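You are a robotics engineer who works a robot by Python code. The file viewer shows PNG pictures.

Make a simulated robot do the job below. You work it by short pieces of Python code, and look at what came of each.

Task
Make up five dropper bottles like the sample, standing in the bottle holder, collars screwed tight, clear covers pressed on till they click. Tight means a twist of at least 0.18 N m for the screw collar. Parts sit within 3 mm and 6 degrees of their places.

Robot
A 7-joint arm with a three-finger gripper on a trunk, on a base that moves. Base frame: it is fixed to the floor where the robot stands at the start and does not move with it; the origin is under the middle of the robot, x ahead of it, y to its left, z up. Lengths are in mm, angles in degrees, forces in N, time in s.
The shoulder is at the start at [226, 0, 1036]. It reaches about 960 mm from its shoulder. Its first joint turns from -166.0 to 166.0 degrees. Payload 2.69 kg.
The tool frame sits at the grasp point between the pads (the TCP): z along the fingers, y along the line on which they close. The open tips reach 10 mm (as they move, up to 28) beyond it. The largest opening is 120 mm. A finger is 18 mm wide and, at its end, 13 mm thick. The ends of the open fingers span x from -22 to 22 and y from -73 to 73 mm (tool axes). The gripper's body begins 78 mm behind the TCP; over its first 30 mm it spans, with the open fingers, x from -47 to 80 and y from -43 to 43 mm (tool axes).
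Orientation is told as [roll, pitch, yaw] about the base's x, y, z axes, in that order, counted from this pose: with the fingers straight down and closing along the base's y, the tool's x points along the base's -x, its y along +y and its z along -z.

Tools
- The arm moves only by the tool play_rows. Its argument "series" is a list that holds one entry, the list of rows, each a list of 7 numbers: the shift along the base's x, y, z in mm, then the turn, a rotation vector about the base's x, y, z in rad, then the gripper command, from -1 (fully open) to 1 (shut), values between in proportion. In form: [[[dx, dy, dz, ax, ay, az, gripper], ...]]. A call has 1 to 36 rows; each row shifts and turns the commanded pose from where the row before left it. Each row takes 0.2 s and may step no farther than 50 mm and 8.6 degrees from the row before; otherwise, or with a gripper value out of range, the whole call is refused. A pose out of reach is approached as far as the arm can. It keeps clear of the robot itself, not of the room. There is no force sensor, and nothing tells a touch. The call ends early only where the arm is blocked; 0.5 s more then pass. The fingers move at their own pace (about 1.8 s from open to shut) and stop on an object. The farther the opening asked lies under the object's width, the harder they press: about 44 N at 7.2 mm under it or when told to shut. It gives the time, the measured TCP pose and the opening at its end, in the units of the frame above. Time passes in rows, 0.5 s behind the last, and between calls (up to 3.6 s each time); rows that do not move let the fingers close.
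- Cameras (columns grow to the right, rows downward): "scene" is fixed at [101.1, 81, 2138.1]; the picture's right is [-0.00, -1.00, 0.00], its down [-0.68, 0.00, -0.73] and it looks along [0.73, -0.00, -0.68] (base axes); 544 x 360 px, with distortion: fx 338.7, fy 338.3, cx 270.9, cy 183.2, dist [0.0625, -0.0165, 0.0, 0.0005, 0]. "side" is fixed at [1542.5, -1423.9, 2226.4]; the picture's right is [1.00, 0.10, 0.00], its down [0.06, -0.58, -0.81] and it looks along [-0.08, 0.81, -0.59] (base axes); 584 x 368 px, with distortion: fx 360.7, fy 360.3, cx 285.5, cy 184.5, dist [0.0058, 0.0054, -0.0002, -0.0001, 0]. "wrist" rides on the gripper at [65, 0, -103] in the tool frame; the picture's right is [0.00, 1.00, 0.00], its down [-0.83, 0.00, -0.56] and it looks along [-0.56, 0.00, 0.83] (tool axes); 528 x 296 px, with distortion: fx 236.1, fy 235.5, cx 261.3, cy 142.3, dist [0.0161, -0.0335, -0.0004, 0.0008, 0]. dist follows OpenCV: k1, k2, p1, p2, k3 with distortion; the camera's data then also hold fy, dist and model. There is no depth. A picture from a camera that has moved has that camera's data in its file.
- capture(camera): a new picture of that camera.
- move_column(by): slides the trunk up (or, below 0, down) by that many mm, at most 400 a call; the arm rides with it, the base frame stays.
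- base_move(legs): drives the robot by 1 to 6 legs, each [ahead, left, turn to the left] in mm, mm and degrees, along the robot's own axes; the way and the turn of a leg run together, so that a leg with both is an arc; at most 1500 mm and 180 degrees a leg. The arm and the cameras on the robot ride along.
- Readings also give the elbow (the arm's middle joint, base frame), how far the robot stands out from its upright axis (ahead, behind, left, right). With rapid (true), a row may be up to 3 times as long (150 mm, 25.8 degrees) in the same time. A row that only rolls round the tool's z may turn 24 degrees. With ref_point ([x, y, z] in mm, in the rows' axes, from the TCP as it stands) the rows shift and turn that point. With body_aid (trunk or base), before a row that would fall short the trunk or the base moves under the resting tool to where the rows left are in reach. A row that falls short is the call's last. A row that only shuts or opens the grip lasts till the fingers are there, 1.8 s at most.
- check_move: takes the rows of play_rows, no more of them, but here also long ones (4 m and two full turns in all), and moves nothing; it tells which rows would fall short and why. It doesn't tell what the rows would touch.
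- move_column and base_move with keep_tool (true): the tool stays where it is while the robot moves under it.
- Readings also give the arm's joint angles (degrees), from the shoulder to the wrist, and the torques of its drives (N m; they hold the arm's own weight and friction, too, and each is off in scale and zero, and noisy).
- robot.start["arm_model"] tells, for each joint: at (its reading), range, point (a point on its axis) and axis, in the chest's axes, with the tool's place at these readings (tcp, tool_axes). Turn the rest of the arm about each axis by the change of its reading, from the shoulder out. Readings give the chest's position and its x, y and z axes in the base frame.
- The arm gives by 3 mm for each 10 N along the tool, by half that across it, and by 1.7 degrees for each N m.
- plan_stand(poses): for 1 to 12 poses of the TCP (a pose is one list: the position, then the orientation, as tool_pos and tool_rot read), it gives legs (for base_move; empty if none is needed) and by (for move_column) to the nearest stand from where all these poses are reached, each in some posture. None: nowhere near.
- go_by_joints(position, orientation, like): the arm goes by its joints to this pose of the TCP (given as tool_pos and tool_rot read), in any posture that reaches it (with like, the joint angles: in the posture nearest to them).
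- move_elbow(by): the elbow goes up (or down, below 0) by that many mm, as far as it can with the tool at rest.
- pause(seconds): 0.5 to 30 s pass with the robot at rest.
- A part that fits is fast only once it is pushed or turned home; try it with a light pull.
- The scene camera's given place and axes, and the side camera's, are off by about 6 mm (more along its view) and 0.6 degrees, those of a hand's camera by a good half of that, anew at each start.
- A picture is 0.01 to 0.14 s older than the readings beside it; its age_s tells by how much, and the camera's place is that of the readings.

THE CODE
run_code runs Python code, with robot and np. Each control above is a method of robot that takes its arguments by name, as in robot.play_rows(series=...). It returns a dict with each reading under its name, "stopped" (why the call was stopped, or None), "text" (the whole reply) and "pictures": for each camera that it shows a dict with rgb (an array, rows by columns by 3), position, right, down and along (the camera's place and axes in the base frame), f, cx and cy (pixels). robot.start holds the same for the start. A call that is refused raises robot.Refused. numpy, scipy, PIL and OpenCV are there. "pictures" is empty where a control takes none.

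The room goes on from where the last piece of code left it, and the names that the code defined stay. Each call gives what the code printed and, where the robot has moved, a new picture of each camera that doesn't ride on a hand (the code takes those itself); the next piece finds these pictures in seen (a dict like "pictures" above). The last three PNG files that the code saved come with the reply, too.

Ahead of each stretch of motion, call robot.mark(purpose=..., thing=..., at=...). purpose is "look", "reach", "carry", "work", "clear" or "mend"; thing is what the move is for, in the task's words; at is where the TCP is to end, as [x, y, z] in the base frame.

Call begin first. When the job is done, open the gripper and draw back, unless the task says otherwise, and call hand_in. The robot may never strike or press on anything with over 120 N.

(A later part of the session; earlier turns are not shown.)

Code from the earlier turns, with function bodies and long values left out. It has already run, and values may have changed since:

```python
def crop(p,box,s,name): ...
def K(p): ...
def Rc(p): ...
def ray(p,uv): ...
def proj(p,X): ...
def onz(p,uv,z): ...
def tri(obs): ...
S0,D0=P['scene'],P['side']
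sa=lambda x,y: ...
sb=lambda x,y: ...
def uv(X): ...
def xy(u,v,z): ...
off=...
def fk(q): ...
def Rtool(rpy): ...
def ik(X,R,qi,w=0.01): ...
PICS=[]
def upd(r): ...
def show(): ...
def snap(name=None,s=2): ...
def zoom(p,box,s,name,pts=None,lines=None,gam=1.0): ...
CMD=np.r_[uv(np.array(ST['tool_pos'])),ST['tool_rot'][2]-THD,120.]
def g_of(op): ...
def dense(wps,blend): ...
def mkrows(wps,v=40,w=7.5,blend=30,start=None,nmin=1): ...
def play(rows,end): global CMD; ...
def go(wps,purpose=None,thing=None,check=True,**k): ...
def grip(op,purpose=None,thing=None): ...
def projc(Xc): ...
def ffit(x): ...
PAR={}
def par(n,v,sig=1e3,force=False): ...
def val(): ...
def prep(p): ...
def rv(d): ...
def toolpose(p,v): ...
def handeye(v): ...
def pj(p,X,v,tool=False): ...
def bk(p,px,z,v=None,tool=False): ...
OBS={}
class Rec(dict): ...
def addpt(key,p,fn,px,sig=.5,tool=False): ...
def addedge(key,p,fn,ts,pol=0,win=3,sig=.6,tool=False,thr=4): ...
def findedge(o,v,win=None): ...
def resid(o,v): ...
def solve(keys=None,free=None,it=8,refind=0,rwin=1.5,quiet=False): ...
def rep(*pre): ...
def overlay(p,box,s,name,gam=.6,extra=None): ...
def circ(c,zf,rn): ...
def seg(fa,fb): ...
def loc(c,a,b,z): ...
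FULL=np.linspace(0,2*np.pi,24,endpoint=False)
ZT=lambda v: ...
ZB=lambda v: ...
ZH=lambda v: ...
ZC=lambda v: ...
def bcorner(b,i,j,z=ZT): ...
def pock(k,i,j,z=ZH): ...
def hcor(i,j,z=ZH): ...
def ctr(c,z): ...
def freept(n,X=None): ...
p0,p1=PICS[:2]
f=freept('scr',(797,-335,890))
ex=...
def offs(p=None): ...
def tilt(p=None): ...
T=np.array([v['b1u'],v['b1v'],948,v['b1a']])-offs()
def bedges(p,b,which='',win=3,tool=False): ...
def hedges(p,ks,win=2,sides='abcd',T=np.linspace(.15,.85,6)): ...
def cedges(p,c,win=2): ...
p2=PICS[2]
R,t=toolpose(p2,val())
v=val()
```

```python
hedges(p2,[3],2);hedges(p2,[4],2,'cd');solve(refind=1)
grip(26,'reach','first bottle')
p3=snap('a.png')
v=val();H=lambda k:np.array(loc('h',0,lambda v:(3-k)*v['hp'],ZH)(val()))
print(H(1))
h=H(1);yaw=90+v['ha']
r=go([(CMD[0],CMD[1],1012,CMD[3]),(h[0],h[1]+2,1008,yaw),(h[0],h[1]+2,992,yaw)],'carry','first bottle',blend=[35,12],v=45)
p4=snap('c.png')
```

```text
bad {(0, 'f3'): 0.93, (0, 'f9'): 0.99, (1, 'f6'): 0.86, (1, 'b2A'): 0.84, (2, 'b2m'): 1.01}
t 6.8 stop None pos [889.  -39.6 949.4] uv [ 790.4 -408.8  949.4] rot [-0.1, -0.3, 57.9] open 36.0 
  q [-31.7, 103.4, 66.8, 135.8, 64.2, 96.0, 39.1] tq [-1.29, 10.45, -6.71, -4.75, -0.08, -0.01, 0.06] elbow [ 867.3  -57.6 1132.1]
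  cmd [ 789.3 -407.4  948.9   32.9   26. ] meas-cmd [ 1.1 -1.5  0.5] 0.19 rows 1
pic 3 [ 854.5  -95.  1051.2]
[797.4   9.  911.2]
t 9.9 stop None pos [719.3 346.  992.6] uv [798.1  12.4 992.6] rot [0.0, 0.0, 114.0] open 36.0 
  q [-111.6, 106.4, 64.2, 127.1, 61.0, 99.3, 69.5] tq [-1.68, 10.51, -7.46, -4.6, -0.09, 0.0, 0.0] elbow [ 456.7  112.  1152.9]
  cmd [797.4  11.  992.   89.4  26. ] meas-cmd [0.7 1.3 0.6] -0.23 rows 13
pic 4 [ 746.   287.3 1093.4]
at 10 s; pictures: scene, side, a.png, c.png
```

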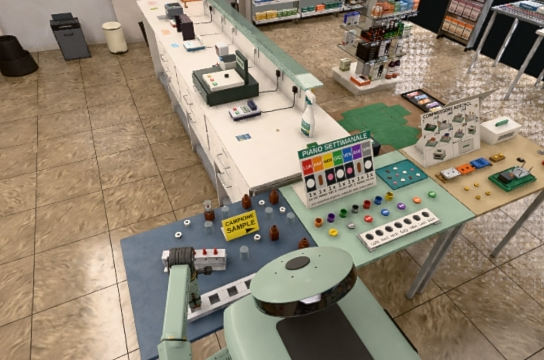

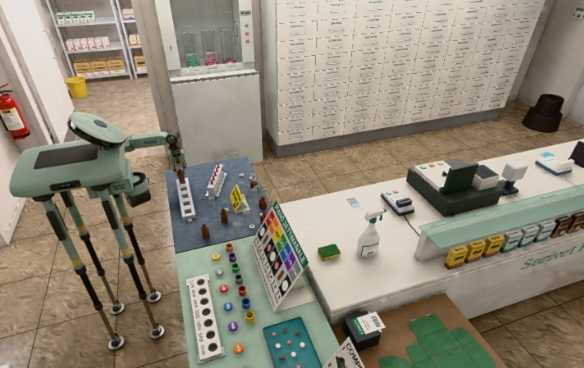

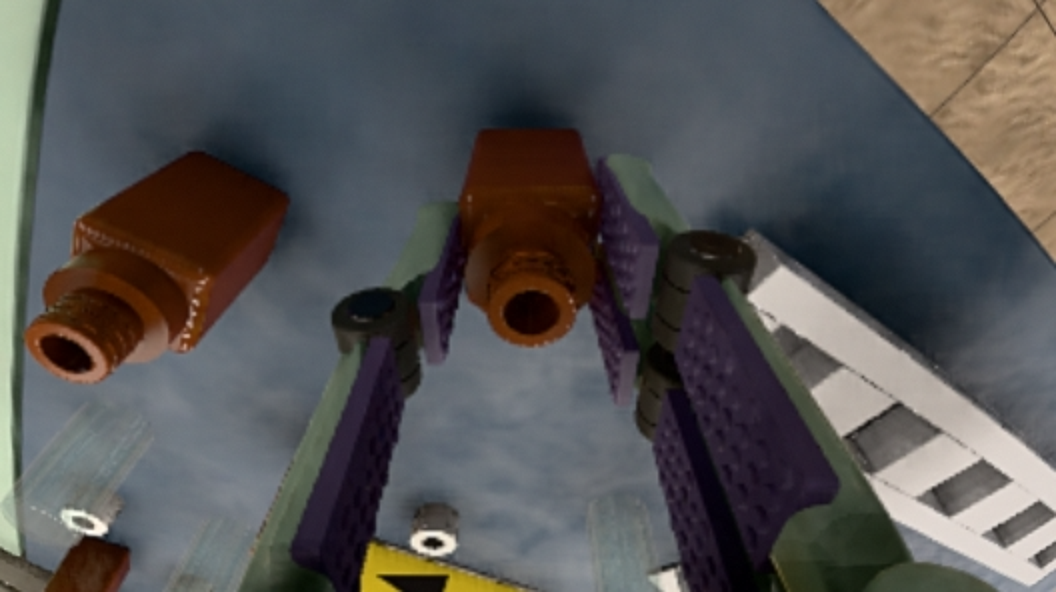

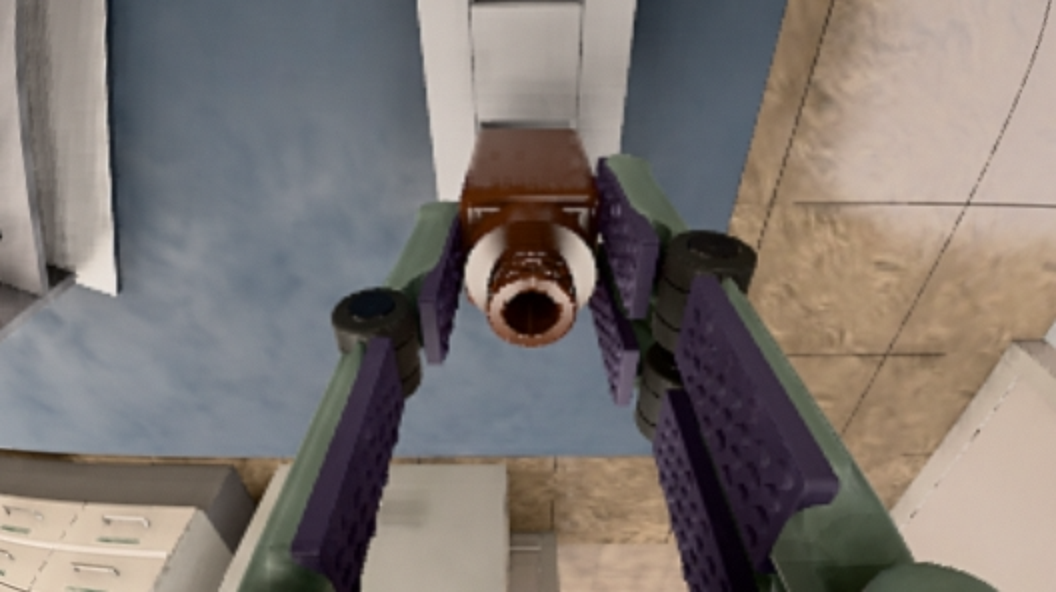

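```python
zoom(p4,(195,0,335,185),6,'a.png',gam=1.0)
v=val();prep(p4);v=val()
ex=[pj(p4,[pock(k,i,j)(v) for i,j in [(1,1),(1,-1),(-1,-1),(-1,1),(1,1)]],v) for k in (1,2)]+[pj(p4,[hcor(i,j)(v) for i,j in [(1,1),(1,-.3),(-1,-.3),(-1,1),(1,1)]],v)]
zoom(p4,(195,0,335,120),8,'b.png',gam=1.0,lines=ex)
```

```text
at 10 s; pictures: a.png, b.png
```

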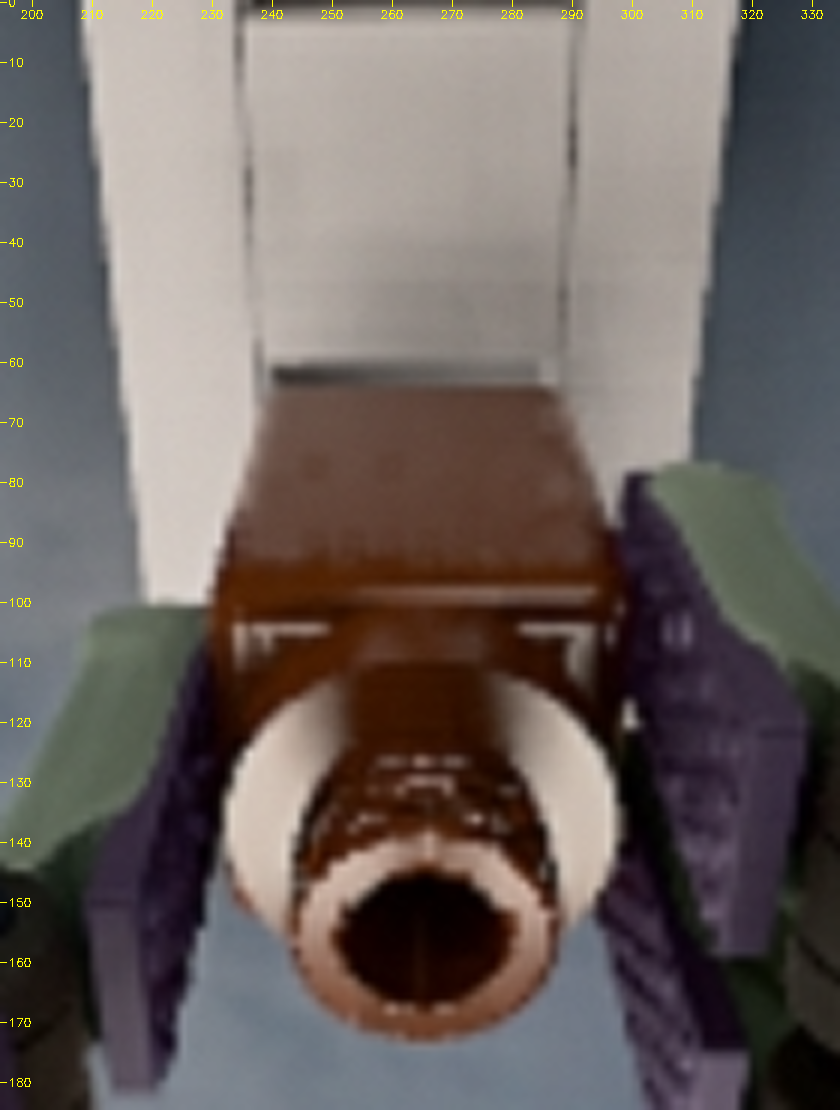

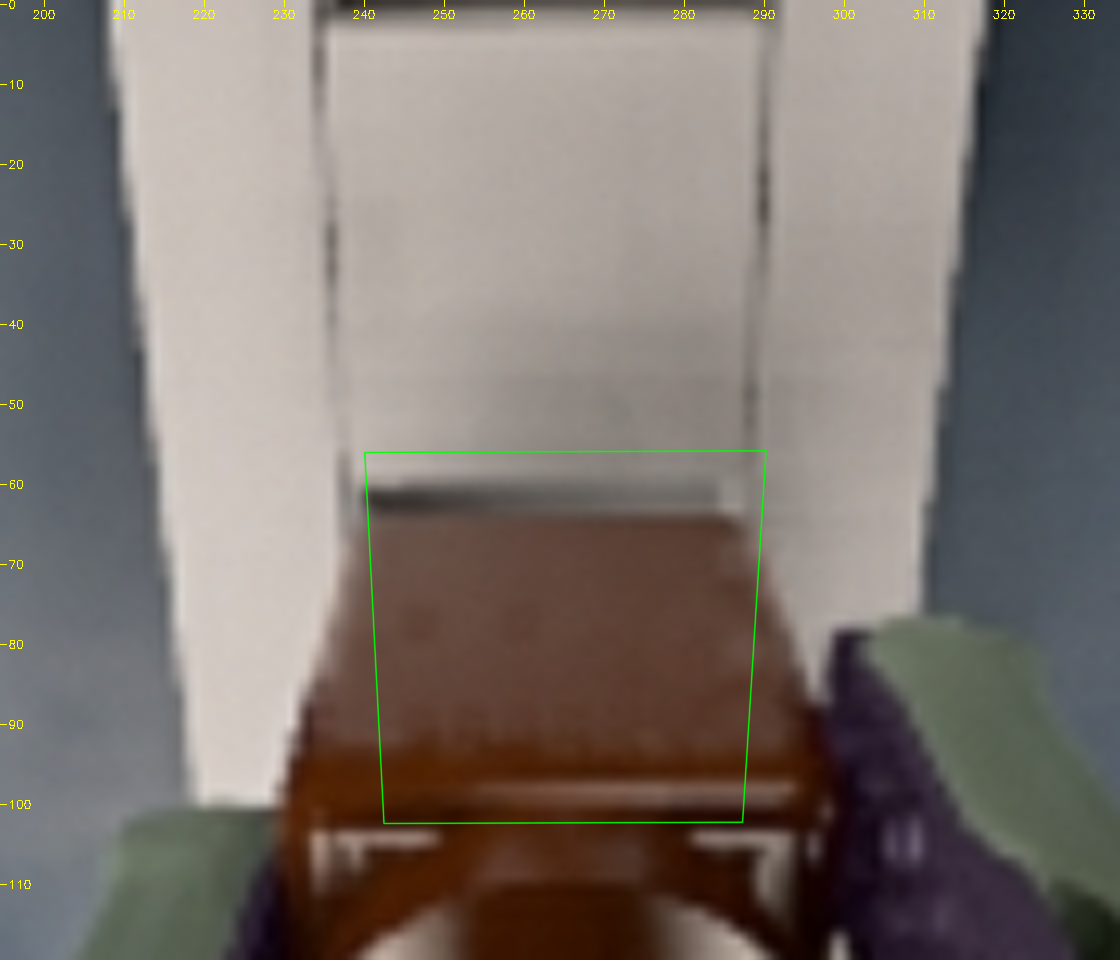

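```python
addpt('hA',p4,pock(1,1,-1),(237.7,60.3),.7);addpt('hB',p4,pock(1,-1,-1),(288.3,60.3),.7)
addpt('hC',p4,pock(2,1,1),(234.2,2.3),.7);addpt('hD',p4,pock(2,-1,1),(290.8,2.3),.7)
solve()
def hlong(p,v0,v1,win=3,sides=(1,-1)):
    for i in sides:
        addedge(f'hl{i}',p,seg(loc('h',(lambda i:lambda v:i*v['hw'])(i),v0,ZH),loc('h',(lambda i:lambda v:i*v['hw'])(i),v1,ZH)),np.linspace(0,1,10),win=win)
hlong(p4,100,160)
hedges(p3,[3,4],3);hedges(p3,[2],3);bedges(p3,'b2','-u +v');cedges(p3,'c3')
# held bottle in the tool frame (z along the fingers)
def tcirc(c,h,rn): return lambda v,t:np.c_[v[c+'x']+v[rn]*np.cos(t)+h(v)*v[c+'sx'],v[c+'y']-v[rn]*np.sin(t)+h(v)*v[c+'sy'],np.full(len(t),v[c+'z']-h(v))]
def held(c,x,y,z,zs=3,ts=.01):
    par(c+'x',x,5,True);par(c+'y',y,2,True);par(c+'z',z,zs,True);par(c+'sx',0,ts,True);par(c+'sy',0,ts,True);par(c+'a',0,1,True)
def heldbottle(p,c,x=3,z=65):
    held(c,x,0,z)
    addedge(c+'ri',p,tcirc(c,lambda v:v['bH'],'bri'),FULL,pol=1,win=4,tool=True)
    addedge(c+'bot',p,lambda v,t:np.c_[v[c+'x']+v['bw']+t*np.radians(v[c+'a']),v[c+'y']+t,np.full(len(t),v[c+'z'])],np.linspace(-12,12,9),win=3,tool=True)
    for s_ in (1,-1):
        addedge(c+f'sd{s_}',p,(lambda s_:lambda v,t:np.c_[np.full(len(t),v[c+'x']+v['bw']-2.5)+t*v[c+'sx'],v[c+'y']+s_*v['bw2']+t*v[c+'sy'],v[c+'z']-t])(s_),np.linspace(6,34,8),win=3,tool=True)
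par('bw2',17.3,1)
heldbottle(p4,'t1')
addedge('t1st',p4,tcirc('t1',lambda v:v['bhs'],'brs'),np.r_[np.linspace(.7,1.9,6),-np.linspace(.7,1.9,6)],pol=-1,win=3,tool=True)
solve(refind=2);rep('rx','ry','rz','tx','ty','tz','zt','bw*','bH','brs','bhs','h*','t1*','p4*')
overlay(p4,(195,0,335,185),6,'a.png',gam=1)
def held_world(p,c,h=0):
    v=val();R,t=toolpose(p,v);return R@np.array([v[c+'x']+h*v[c+'sx'],v[c+'y']+h*v[c+'sy'],v[c+'z']-h])+t
print(held_world(p4,'t1'),H(1),offs(),tilt())
```

```text
bad {(0, 'f1'): 0.81, (0, 'f3'): 0.95, (0, 'f9'): 1.04, (1, 'f6'): 0.94, (1, 'b2A'): 0.83, (2, 'b2m'): 0.98}
bad {(0, 'f1'): 0.82, (0, 'f3'): 0.98, (0, 'f9'): 1.05, (1, 'f6'): 0.96, (1, 'b2A'): 0.84, (2, 'b2m'): 0.98}
rx=-0.05(0.08)  ry=0.04(0.10)  rz=0.01(0.07)  tx=-0.72(0.71)  ty=-1.96(0.23)  tz=5.45(1.20)  zt=883.23(1.51)  bH=80.55(0.49)  bw=17.35(0.17)  brs=15.77(0.18)  bhs=66.60(0.61)  hu=797.33(0.47)  hv=-136.85(0.76)  ha=-0.62(0.11)  hp=75.03(0.22)  hs=18.61(0.08)  hH=25.81(0.99)  hl=189.69(0.85)  hw=35.99(0.18)  p4x=-0.29(0.49)  p4rx=-0.01(0.06)  p4y=-0.18(0.54)  p4ry=0.01(0.06)  p4z=0.10(0.52)  p4rz=-0.00(0.06)  bw2=17.37(0.18)  t1x=2.82(0.76)  t1y=-0.36(0.17)  t1z=64.46(1.51)  t1sx=0.00(0.01)  t1sy=0.00(0.00)  t1a=-0.02(0.70)
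[798.2   9.2 927.5] [798.9  13.2 909. ] [ 0.5  1.  -0.  -0.3] [-0. -0.]
at 10 s; pictures: a.png
```

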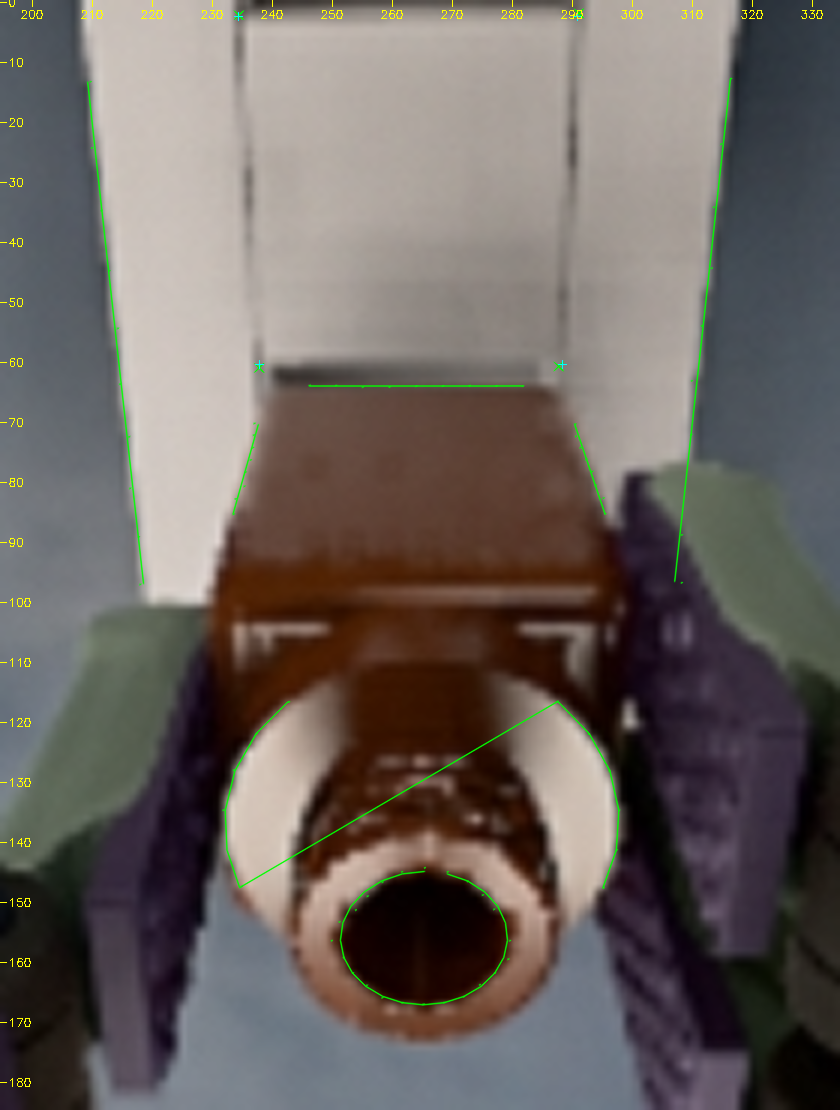

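```python
d=H(1)-held_world(p4,'t1');print(d)
r=go([(CMD[0]+d[0],CMD[1]+d[1],CMD[2]-8,CMD[3]+.25),(CMD[0]+d[0],CMD[1]+d[1],CMD[2]+d[2]+3.5,CMD[3]+.25)],'carry','first bottle',blend=3,v=15)
p5=snap();prep(p5)
v=val()
ex=[pj(p5,[pock(k,i,j)(v) for i,j in [(1,1),(1,-1),(-1,-1),(-1,1),(1,1)]],v) for k in (1,2)]
zoom(p5,(195,0,335,120),8,'b.png',gam=1.0,lines=ex)
hlong(p5,105,160);solve(refind=1);print(held_world(p5,'t1'),H(1),offs(),tilt())
```

```text
[  0.7   4.  -18.5]
t 11.0 stop None pos [718.7 348.8 978.4] uv [798.7  15.2 978.4] rot [-0.1, 0.0, 114.4] open 36.0 
  q [-111.4, 105.5, 66.1, 127.8, 62.9, 98.3, 69.1] tq [-1.13, 11.14, -7.12, -4.41, -0.06, -0.04, 0.04] elbow [ 459.1  112.  1144. ]
  cmd [798.1  15.  977.   89.7  26. ] meas-cmd [0.6 0.2 1.4] -0.08 rows 3
pic 5 [ 747.1  290.4 1079.8]
bad {(0, 'f3'): 0.98, (0, 'f9'): 1.02, (1, 'f6'): 0.93, (1, 'b2A'): 0.84, (2, 'b2m'): 0.98}
[800.2  11.9 913.8] [798.6  13.1 909.2] [ 1.8 -0.2  1.1 -0.1] [-0.  0.]
at 11 s; pictures: scene, side, b.png
```

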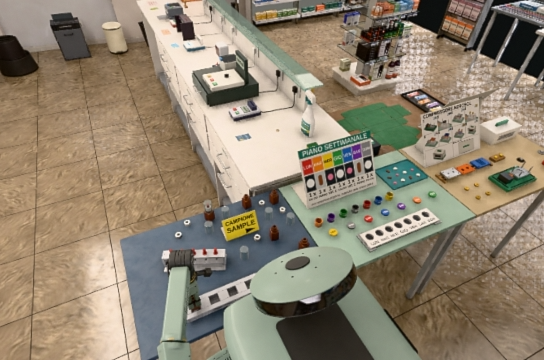

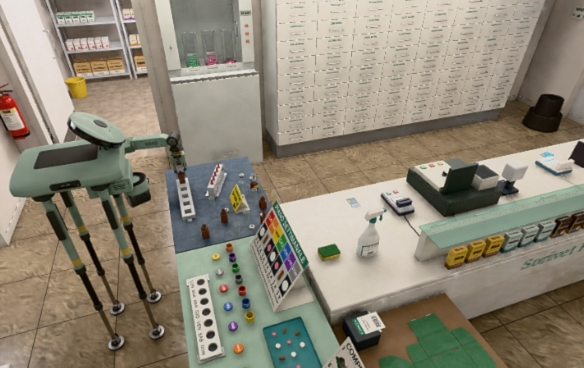

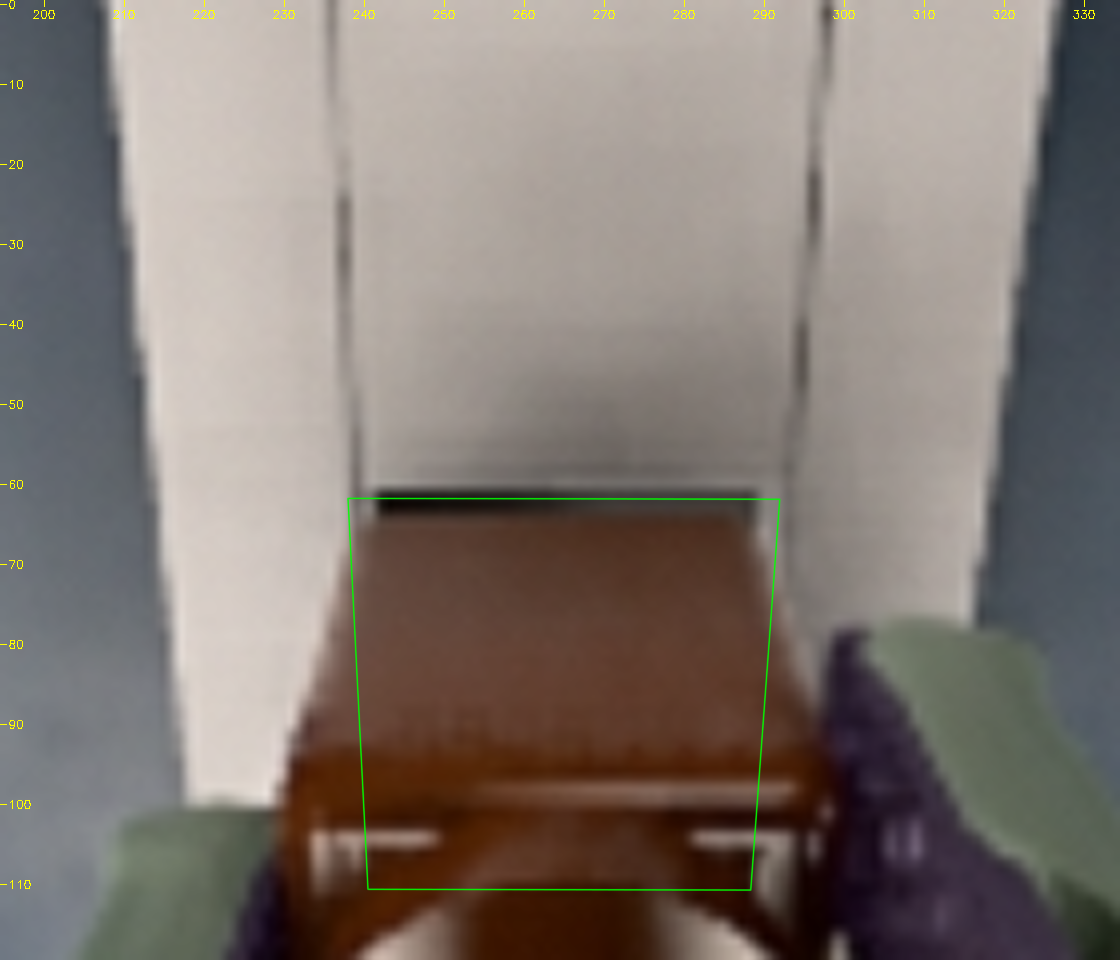

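```python
r=go([(CMD[0]-1.4,CMD[1]+.2,CMD[2]-1),(CMD[0]-1.4,CMD[1]+.2,CMD[2]-11)],'carry','first bottle',blend=1,v=7)
p6=snap();prep(p6);hlong(p6,110,160);solve(refind=1,quiet=True);print(held_world(p6,'t1'),H(1),offs(),tilt())
zoom(p6,(195,0,335,185),5,'b.png',gam=1.0)
```

```text
t 12.3 stop None pos [718.6 347.7 965.2] uv [798.2  14.2 965.2] rot [-0.1, 0.0, 114.4] open 36.0 
  q [-111.9, 104.4, 67.5, 129.2, 64.5, 97.4, 68.9] tq [-1.56, 10.55, -6.89, -4.39, -0.07, 0.04, 0.04] elbow [ 454.   112.4 1134.1]
  cmd [796.7  15.2 966.   89.7  26. ] meas-cmd [ 1.5 -1.  -0.8] -0.08 rows 4
pic 6 [ 744.9  289.3 1067.3]
[798.   11.5 900.8] [798.7  13.1 909.2] [ 0.9 -0.9 -0.9 -0.1] [0.  0.1]
at 12 s; pictures: scene, side, b.png
```

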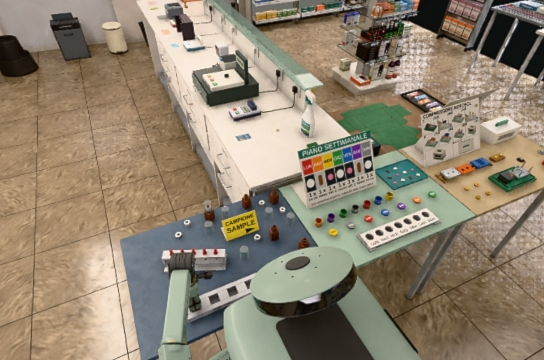

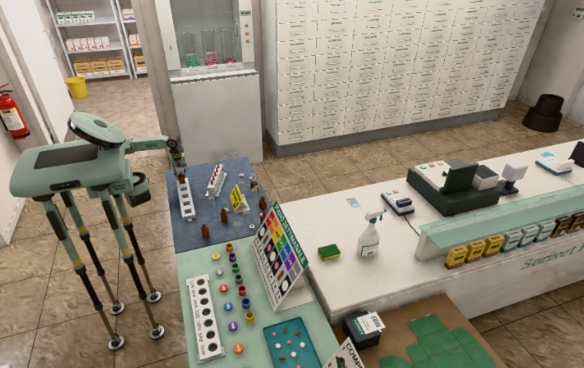

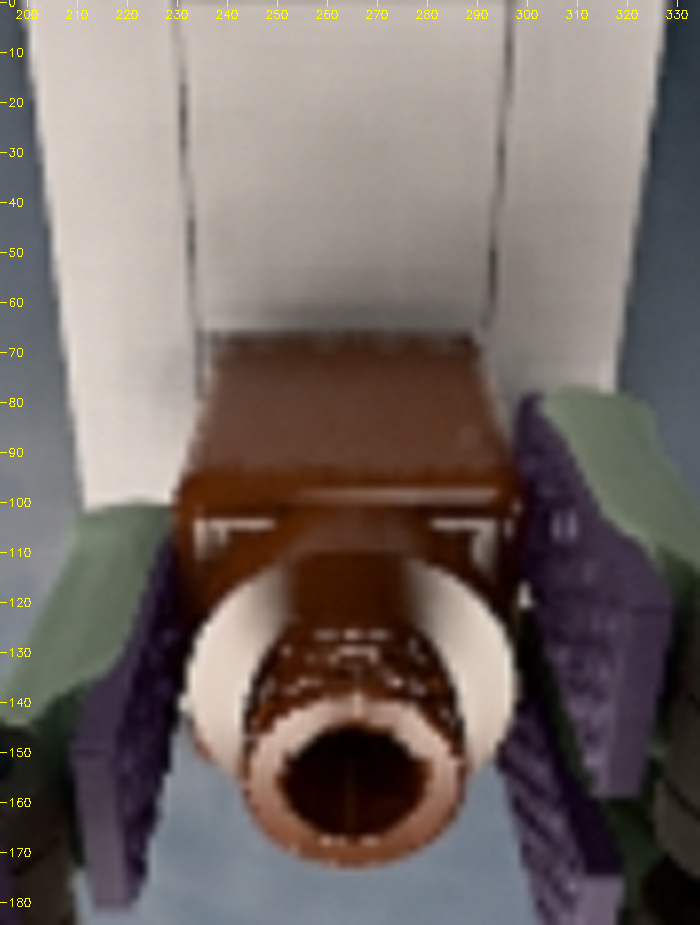

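```python
r=go([(CMD[0]+.3,CMD[1]+.8,CMD[2]-16.5)],'carry','first bottle',v=10)
p7=snap();prep(p7);hlong(p7,120,160);solve(refind=1,quiet=True);print(held_world(p7,'t1'),H(1),offs(),tilt())
grip(52,'clear','first bottle')
p8=snap();prep(p8)
zoom(p8,(195,0,335,185),5,'c.png',gam=1.0)
zoom(S0,(200,90,400,230),6,'a.png');zoom(D0,(220,170,400,330),6,'b.png')
```

```text
t 13.3 stop None pos [717.2 349.  953.7] uv [797.4  16.  953.7] rot [-0.1, -0.1, 114.4] open 36.0 
  q [-111.9, 103.6, 68.9, 130.0, 66.0, 96.6, 68.7] tq [-0.89, 10.08, -3.44, -2.88, -0.05, 0.04, 0.0] elbow [ 454.2  117.1 1132.8]
  cmd [797.   16.  949.5  89.7  26. ] meas-cmd [ 0.4 -0.   4.2] -0.08 rows 4
pic 7 [ 744.3  290.2 1056.5]
[798.1  13.  889.9] [798.7  13.1 909.1] [ 0.6 -0.2  4.8 -0.1] [0.1 0.1]
t 14.1 stop None pos [716.3 348.4 949.8] uv [796.4  15.8 949.8] rot [-0.1, -0.1, 114.4] open 52.1 
  q [-112.2, 103.4, 69.3, 130.4, 66.4, 96.4, 68.7] tq [-1.27, 11.19, -7.38, -4.56, -0.16, 0.02, 0.04] elbow [ 450.4  113.3 1130. ]
  cmd [797.   16.  949.5  89.7  52. ] meas-cmd [-0.6 -0.2  0.3] -0.08 rows 1
pic 8 [ 743.9  290.5 1052.1]
at 14 s; pictures: scene, side, c.png, a.png, b.png
```

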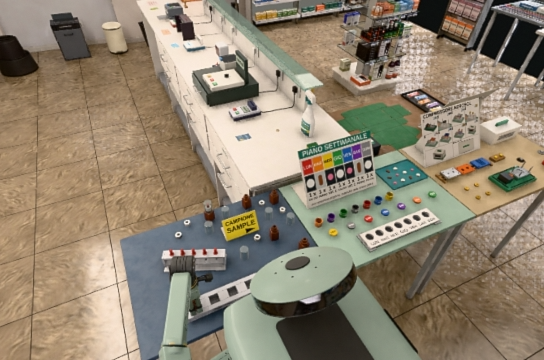

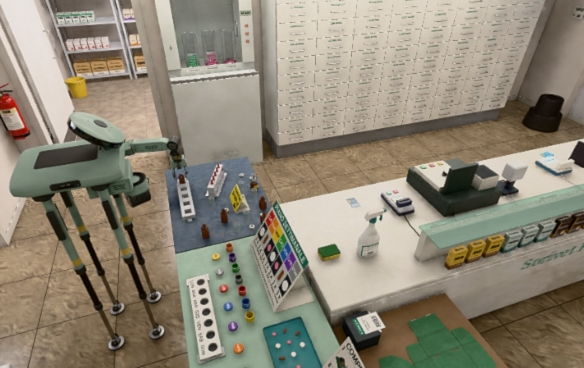

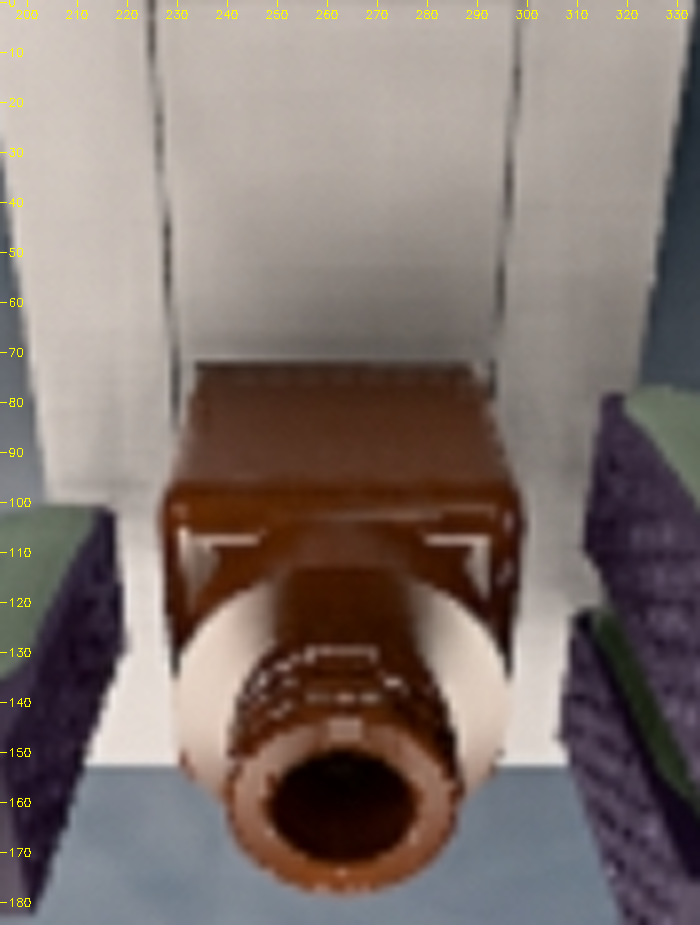

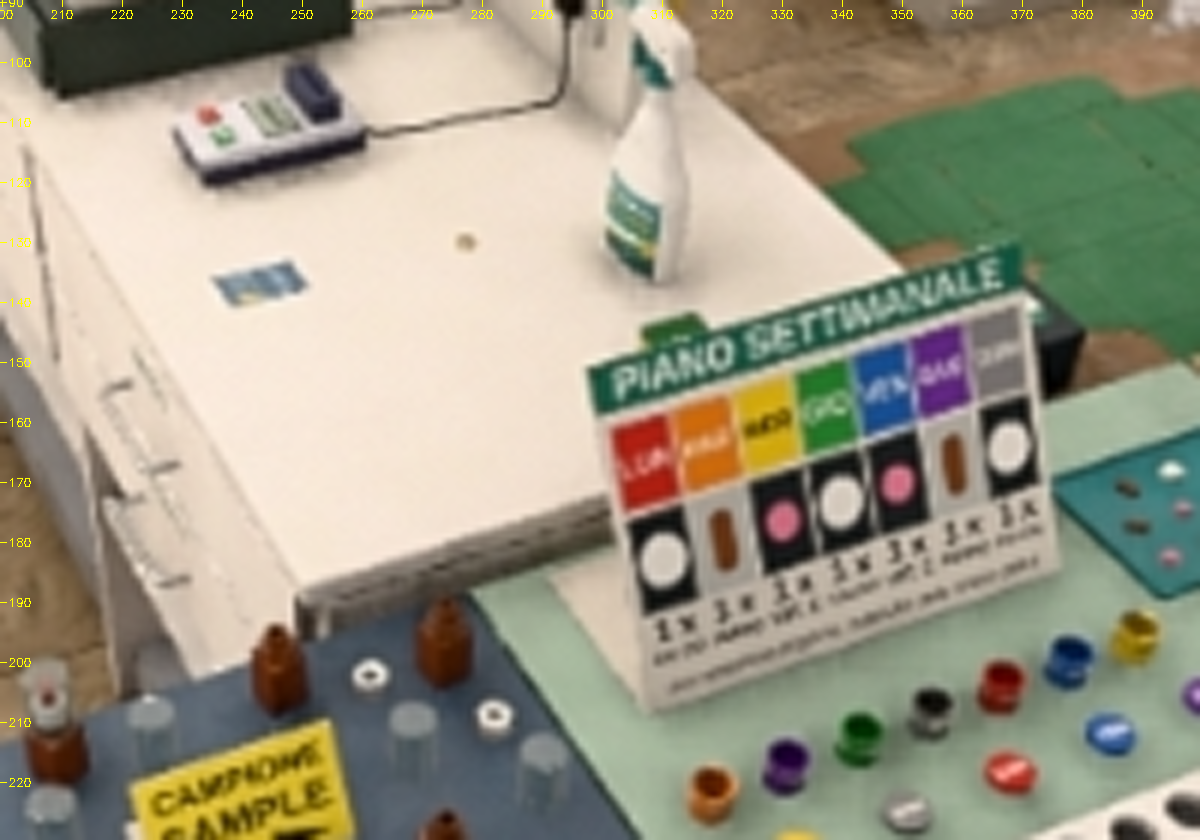

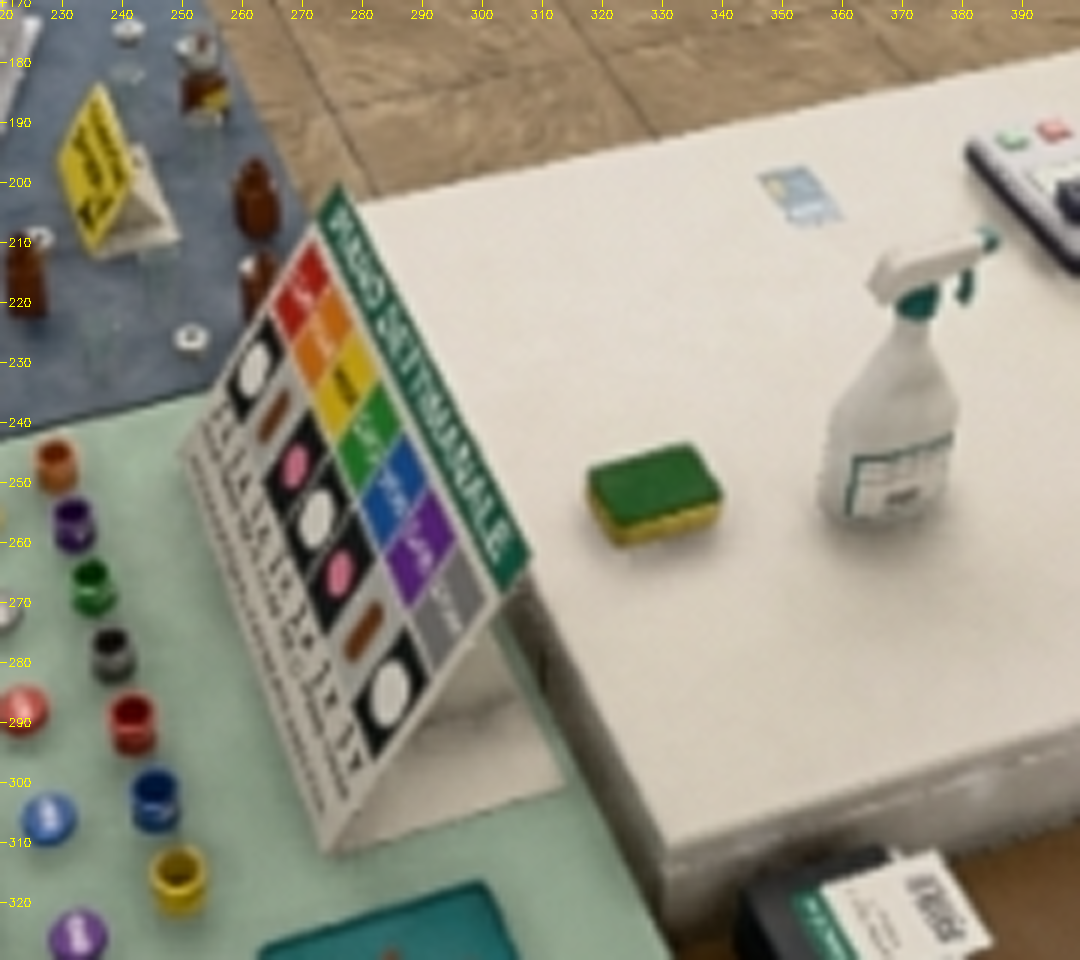

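```python
for k,(a,b) in {'board top L':((297.3,150.5),(276,200)),'board bot L':((307.5,208.5),(249.5,245.5)),'card':((243,137),(353,202)),'b4':((245.6,195),(262,197.3))}.items():
    print(k,uv(tri([(S0,a),(D0,b)])[0]))
print(uv(onz(S0,(249.5,187.5),900)+off))
par('hf',6,2)
ZF=lambda v:v['zt']+v['hf']; ZM=lambda v:v['zt']+v['hf']+v['bH']
def placed(p,k,win=4):
    n=f'm{k}';h=H(k);par(n+'u',h[0],3);par(n+'v',h[1],3)
    addedge(n+'ri',p,circ(n,ZM,'bri'),FULL,pol=1,win=win)
placed(p8,1);hlong(p8,120,160)
addedge('hend',p8,seg(hcor(1,1),hcor(-1,1)),np.r_[np.linspace(.03,.12,3),np.linspace(.88,.97,3)],win=4)
addedge('pk1a',p8,seg(pock(1,-1,-1),pock(1,1,-1)),np.linspace(.2,.8,6),win=3)
solve(refind=1);rep('rx','ry','rz','tx','ty','tz','zt','h*','m1*','b2*')
v=val()
r=go([(CMD[0],CMD[1],1022,CMD[3]),(v['b2u'],v['b2v'],1028,v['b2a']+90,60)],'reach','second bottle',blend=15,v=48)
p9=snap('c.png')
```

```text
board top L [1218.4 -625.5 1148.2]
board bot L [1073.7 -623.8  885.6]
card [1709.8 -531.8  936.8]
b4 [1219.7 -353.3  964.2]
[1327.1 -415.   900. ]
bad {(0, 'f1'): 0.8, (0, 'f3'): 0.98, (0, 'f9'): 1.03, (1, 'f6'): 0.95, (1, 'b2A'): 0.83, (2, 'b2m'): 0.98, (8, 'hl-1'): 0.85}
rx=-0.06(0.08)  ry=0.03(0.09)  rz=0.02(0.07)  tx=-0.71(0.68)  ty=-1.98(0.22)  tz=5.38(1.16)  zt=883.35(1.46)  b2u=859.80(0.87)  b2v=-495.98(0.55)  b2a=1.96(0.60)  hu=797.20(0.32)  hv=-136.96(0.68)  ha=-0.60(0.10)  hp=74.92(0.18)  hs=18.61(0.07)  hH=25.72(0.97)  hl=190.07(0.44)  hw=35.94(0.15)  hf=6.19(0.89)  m1u=797.94(0.28)  m1v=12.95(0.99)
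t 17.4 stop None pos [ 989.1  -89.9 1026.2] uv [ 860.2 -496.5 1026.2] rot [0.1, 0.0, 116.6] open 59.9 
  q [-18.7, 113.6, 70.5, 110.0, 60.8, 98.6, -9.0] tq [-1.4, 11.94, -8.07, -5.04, -0.08, -0.14, 0.05] elbow [ 876.1 -138.2 1191.2]
  cmd [ 859.8 -496.  1028.    92.    60. ] meas-cmd [ 0.4 -0.5 -1.8] -0.16 rows 14
pic 9 [1017.8 -146.6 1128.7]
at 17 s; pictures: scene, side, c.png
```

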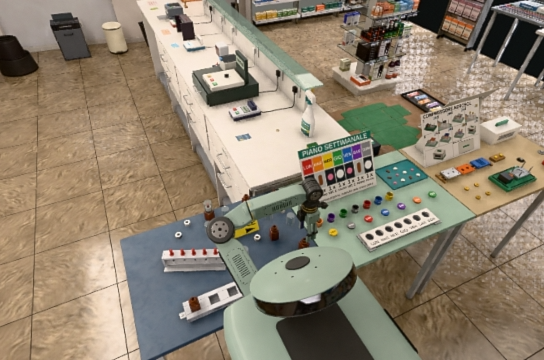

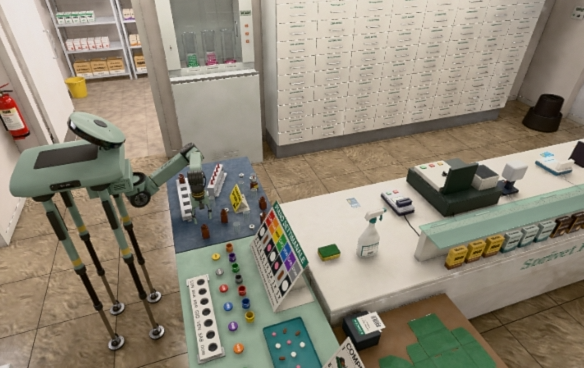

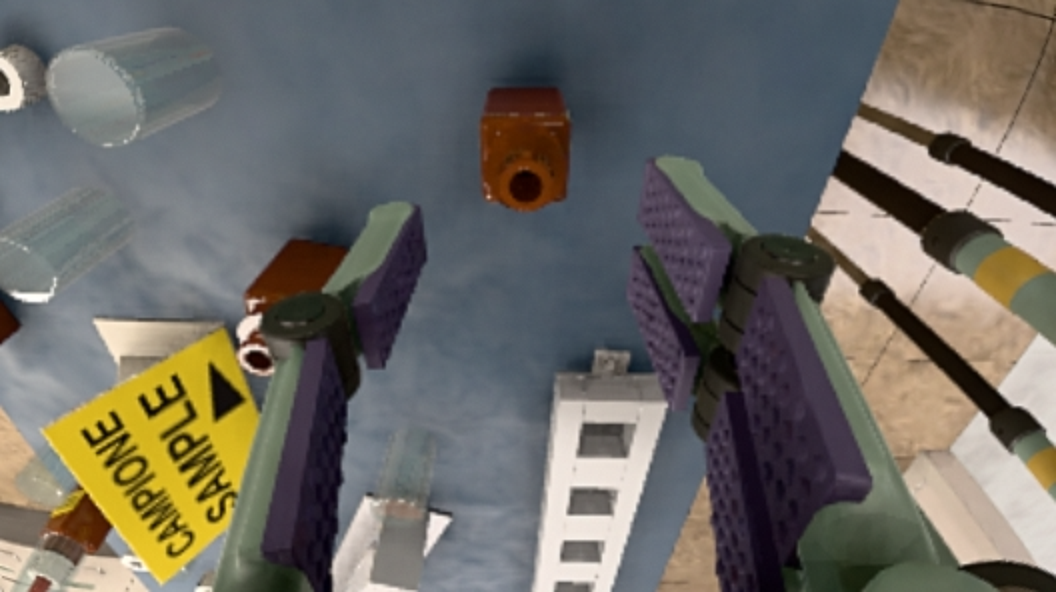

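```python
FRESH=9
bedges(p9,'b2','-v',4);hedges(p9,[5,4,3],4)
addpt('b3m',p9,ctr('b3',ZB),(127.6,177.6),1)
addpt('s2',p9,freept('s2'),(20,215),1);addpt('s1',p9,freept('s1'),(112,163),1);addpt('s3',p9,freept('s3'),(46.5,159),1)
solve(refind=2);rep('rx','ry','rz','tx','ty','tz','zt','h*','b2*','b3*','bw','bH','p9*')
overlay(p9,(0,0,330,296),4,'a.png',gam=.8)
print(offs(),tilt())
```

```text
bad {(0, 'f3'): 0.95, (0, 'f9'): 0.87, (1, 'b2A'): 0.99, (2, 'b2m'): 0.96, (8, 'hl-1'): 0.84, (9, 'b3m'): 1.18}
rx=0.01(0.06)  ry=-0.06(0.07)  rz=0.14(0.06)  tx=-1.42(0.50)  ty=-2.18(0.17)  tz=6.65(0.99)  zt=882.68(1.06)  bH=80.12(0.40)  bw=17.38(0.14)  b2u=860.57(0.44)  b2v=-495.35(0.45)  b2a=2.05(0.56)  b3u=979.23(0.88)  b3v=-408.85(0.77)  b3a=-8.93(3.88)  hu=797.67(0.25)  hv=-135.96(0.53)  ha=-0.45(0.07)  hp=75.00(0.15)  hs=18.63(0.06)  hH=24.76(0.67)  hl=190.39(0.40)  hw=36.00(0.14)  hf=6.27(0.87)  p9x=-0.57(0.44)  p9rx=0.06(0.05)  p9y=0.17(0.36)  p9ry=0.03(0.06)  p9z=0.22(0.39)  p9rz=0.09(0.05)
[-0.3 -0.1 -1.5 -0.2] [-0.2  0. ]
at 17 s; pictures: a.png
```

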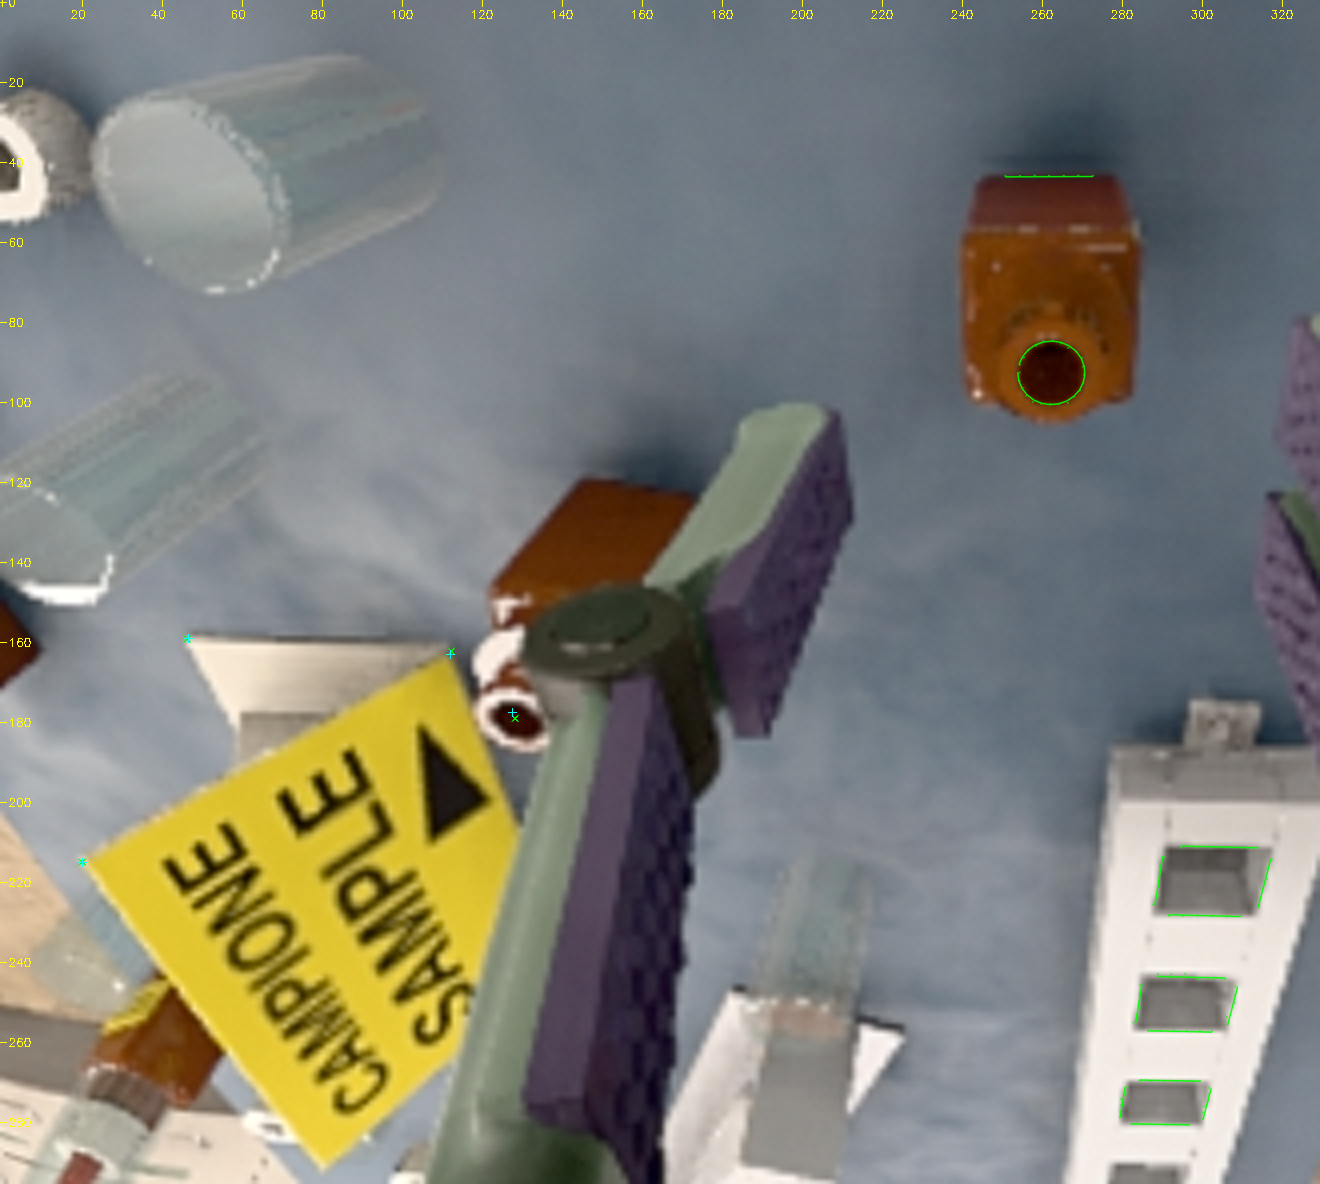

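```python
_mk=mkrows
def mkrows(wps,v=40,w=7.5,blend=30,start=None,nmin=1):
    rows,end=_mk(wps,v,w,blend,start,nmin)
    op=(CMD if start is None else start)[4]; want=[60*(1-r[6]) for r in rows]; cur=op
    for i,r in enumerate(rows):          # no opening steps under 4 mm
        if abs(want[i]-cur)>=4 and abs(end[4]-want[i])>=4: cur=want[i]
        elif abs(want[i]-cur)>.01 and abs(end[4]-want[i])<4: cur=end[4]
        r[6]=g_of(cur)
    return rows,end
def pick(T,op_close,thing,op_open=None,v=30):
    rows,end=mkrows([(T[0],T[1],(CMD[2]+T[2])/2,T[3],op_open or CMD[4]),tuple(T)],v=v,blend=20)
    t=robot.check_move(series=[rows])['text']
    if 'every row is in reach' not in t: print(t); raise RuntimeError('reach')
    robot.mark(purpose='reach',thing=thing,at=[float(a) for a in xy(*end[:3])])
    rows+=[[0,0,0,0,0,0,rows[-1][6]],[0,0,0,0,0,0,g_of(op_close)]];end[4]=op_close
    return play(rows,end)
rep('fz0','fz1')
v=val();T=np.array([v['b2u']+.3,v['b2v'],948.5,v['b2a']+90+.1])
pick(T,26,'second bottle',50)
h=H(2);yaw=90+v['ha']
r=go([(CMD[0],CMD[1],1005,CMD[3]),(h[0]-.5,h[1]-45,1000,yaw),(h[0]-.5,h[1],992,yaw),(h[0]-.5,h[1],979,yaw)],'carry','second bottle',blend=[35,20,8],v=45)
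p10=snap('c.png')
```

```text
fz0=9.49(0.66)  fz1=25.64(0.73)
t 19.6 stop None pos [991.6 -86.2 946.6] uv [ 864.  -494.2  946.6] rot [0.1, 0.1, 117.0] open 36.1 
  q [-19.5, 108.7, 78.1, 116.5, 68.0, 91.7, -11.2] tq [-1.1, 12.66, -8.23, -4.51, -0.08, 0.02, 0.07] elbow [ 883.1 -134.2 1156.4]
  cmd [ 860.9 -495.3  948.5   92.1   26. ] meas-cmd [ 3.1  1.2 -1.9] 0.05 rows 7
t 22.7 stop None pos [751.3 277.9 978.4] uv [798.6 -62.9 978.4] rot [-0.1, -0.1, 114.2] open 36.1 
  q [-104.3, 103.6, 61.0, 135.6, 59.5, 99.3, 53.5] tq [-1.22, 9.7, -6.58, -4.98, -0.05, 0.06, 0.02] elbow [ 497.   127.8 1135.8]
  cmd [797.8 -61.  979.   89.5  26. ] meas-cmd [ 0.8 -1.9 -0.6] -0.15 rows 13
pic 10 [ 777.1  220.  1081. ]
at 23 s; pictures: scene, side, c.png
```

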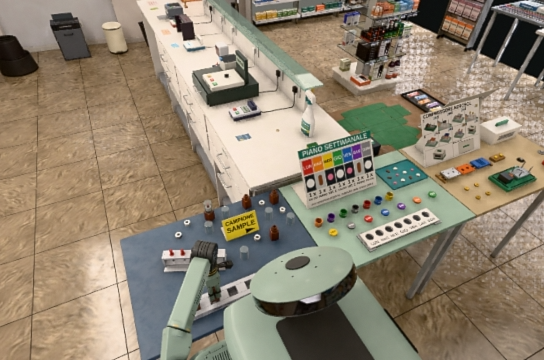

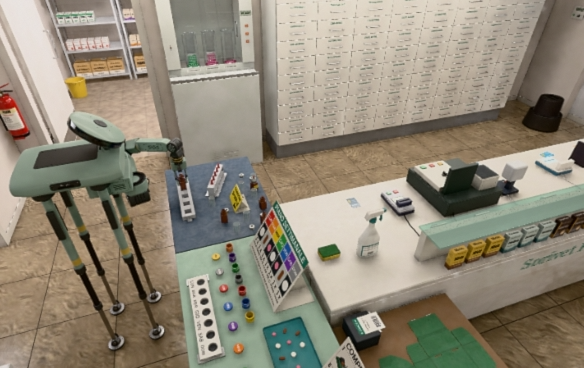

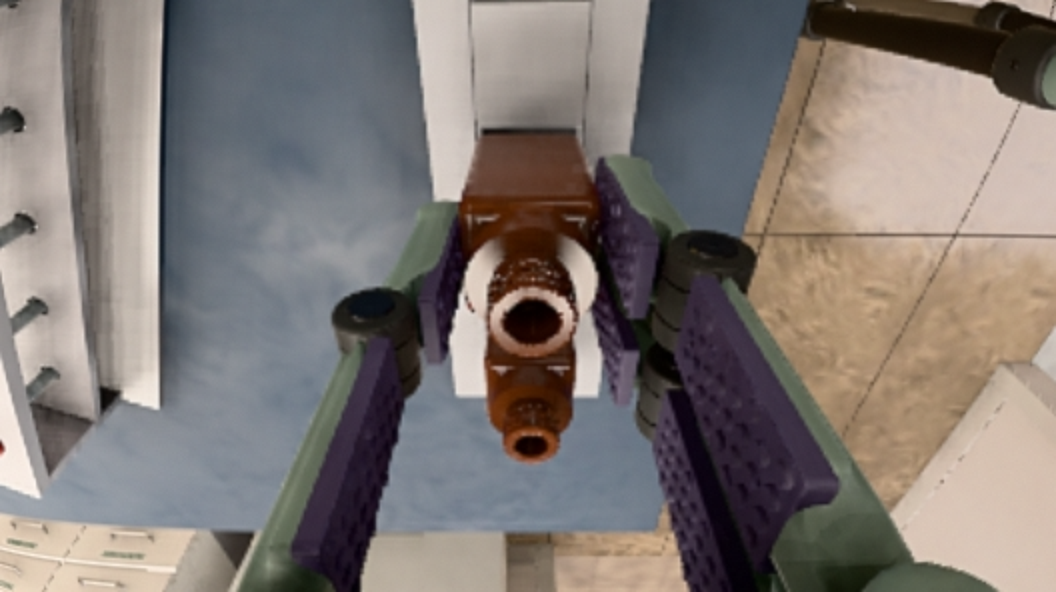

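```python
def seams(p,k,win=3):
    pass
def bottle_over(p,k,c):
    global FRESH
    prep(p);FRESH=p['id']
    heldbottle(p,c,x=0,z=64)
    a=(3-k)*75
    hlong(p,a-55,a+5)
    if k>1:
        for j in range(1,k): 
            if j>=k-2: placed(p,j)
    if k<5: addedge('pkfar',p,seg(pock(k+1,1,1),pock(k+1,-1,1)),np.linspace(.2,.8,6),pol=0,win=3)
    solve(refind=1,quiet=True,free=lambda n:n.startswith(c) or n.startswith(f"p{p['id']}"))
    addedge('pknear',p,seg(pock(k,-1,-1),pock(k,1,-1)),np.linspace(.2,.8,6),pol=1,win=2.5)
    solve(refind=1);rep(c+'*',f"p{p['id']}*")
    d=H(k)-held_world(p,c);print('need',d,'offs',offs(p),'tilt',tilt(p))
    v=val();ex=[pj(p,[pock(k,i,j)(v) for i,j in [(1,1),(1,-1),(-1,-1),(-1,1),(1,1)]],v)]
    overlay(p,(200,0,330,240),5,'a.png',gam=1);zoom(p,(220,40,310,100),12,'b.png')
    return d
d=bottle_over(p10,2,'t2')
```

```text
bad {(0, 'f3'): 0.96, (0, 'f9'): 0.86, (1, 'b2A'): 0.98, (2, 'b2m'): 0.96, (8, 'hl-1'): 0.85, (9, 'b3m'): 1.18}
p10x=0.03(0.22)  p10rx=0.01(0.06)  p10y=0.12(0.33)  p10ry=0.00(0.06)  p10z=0.20(0.35)  p10rz=0.01(0.05)  t2x=0.42(0.48)  t2y=-0.89(0.17)  t2z=63.70(1.11)  t2sx=0.00(0.00)  t2sy=0.01(0.00)  t2a=0.19(0.73)
need [-0.9  1.4 -7.8] offs [ 0.5 -1.2 -0.1 -0. ] tilt [-0.   0.2]
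at 23 s; pictures: a.png, b.png
```

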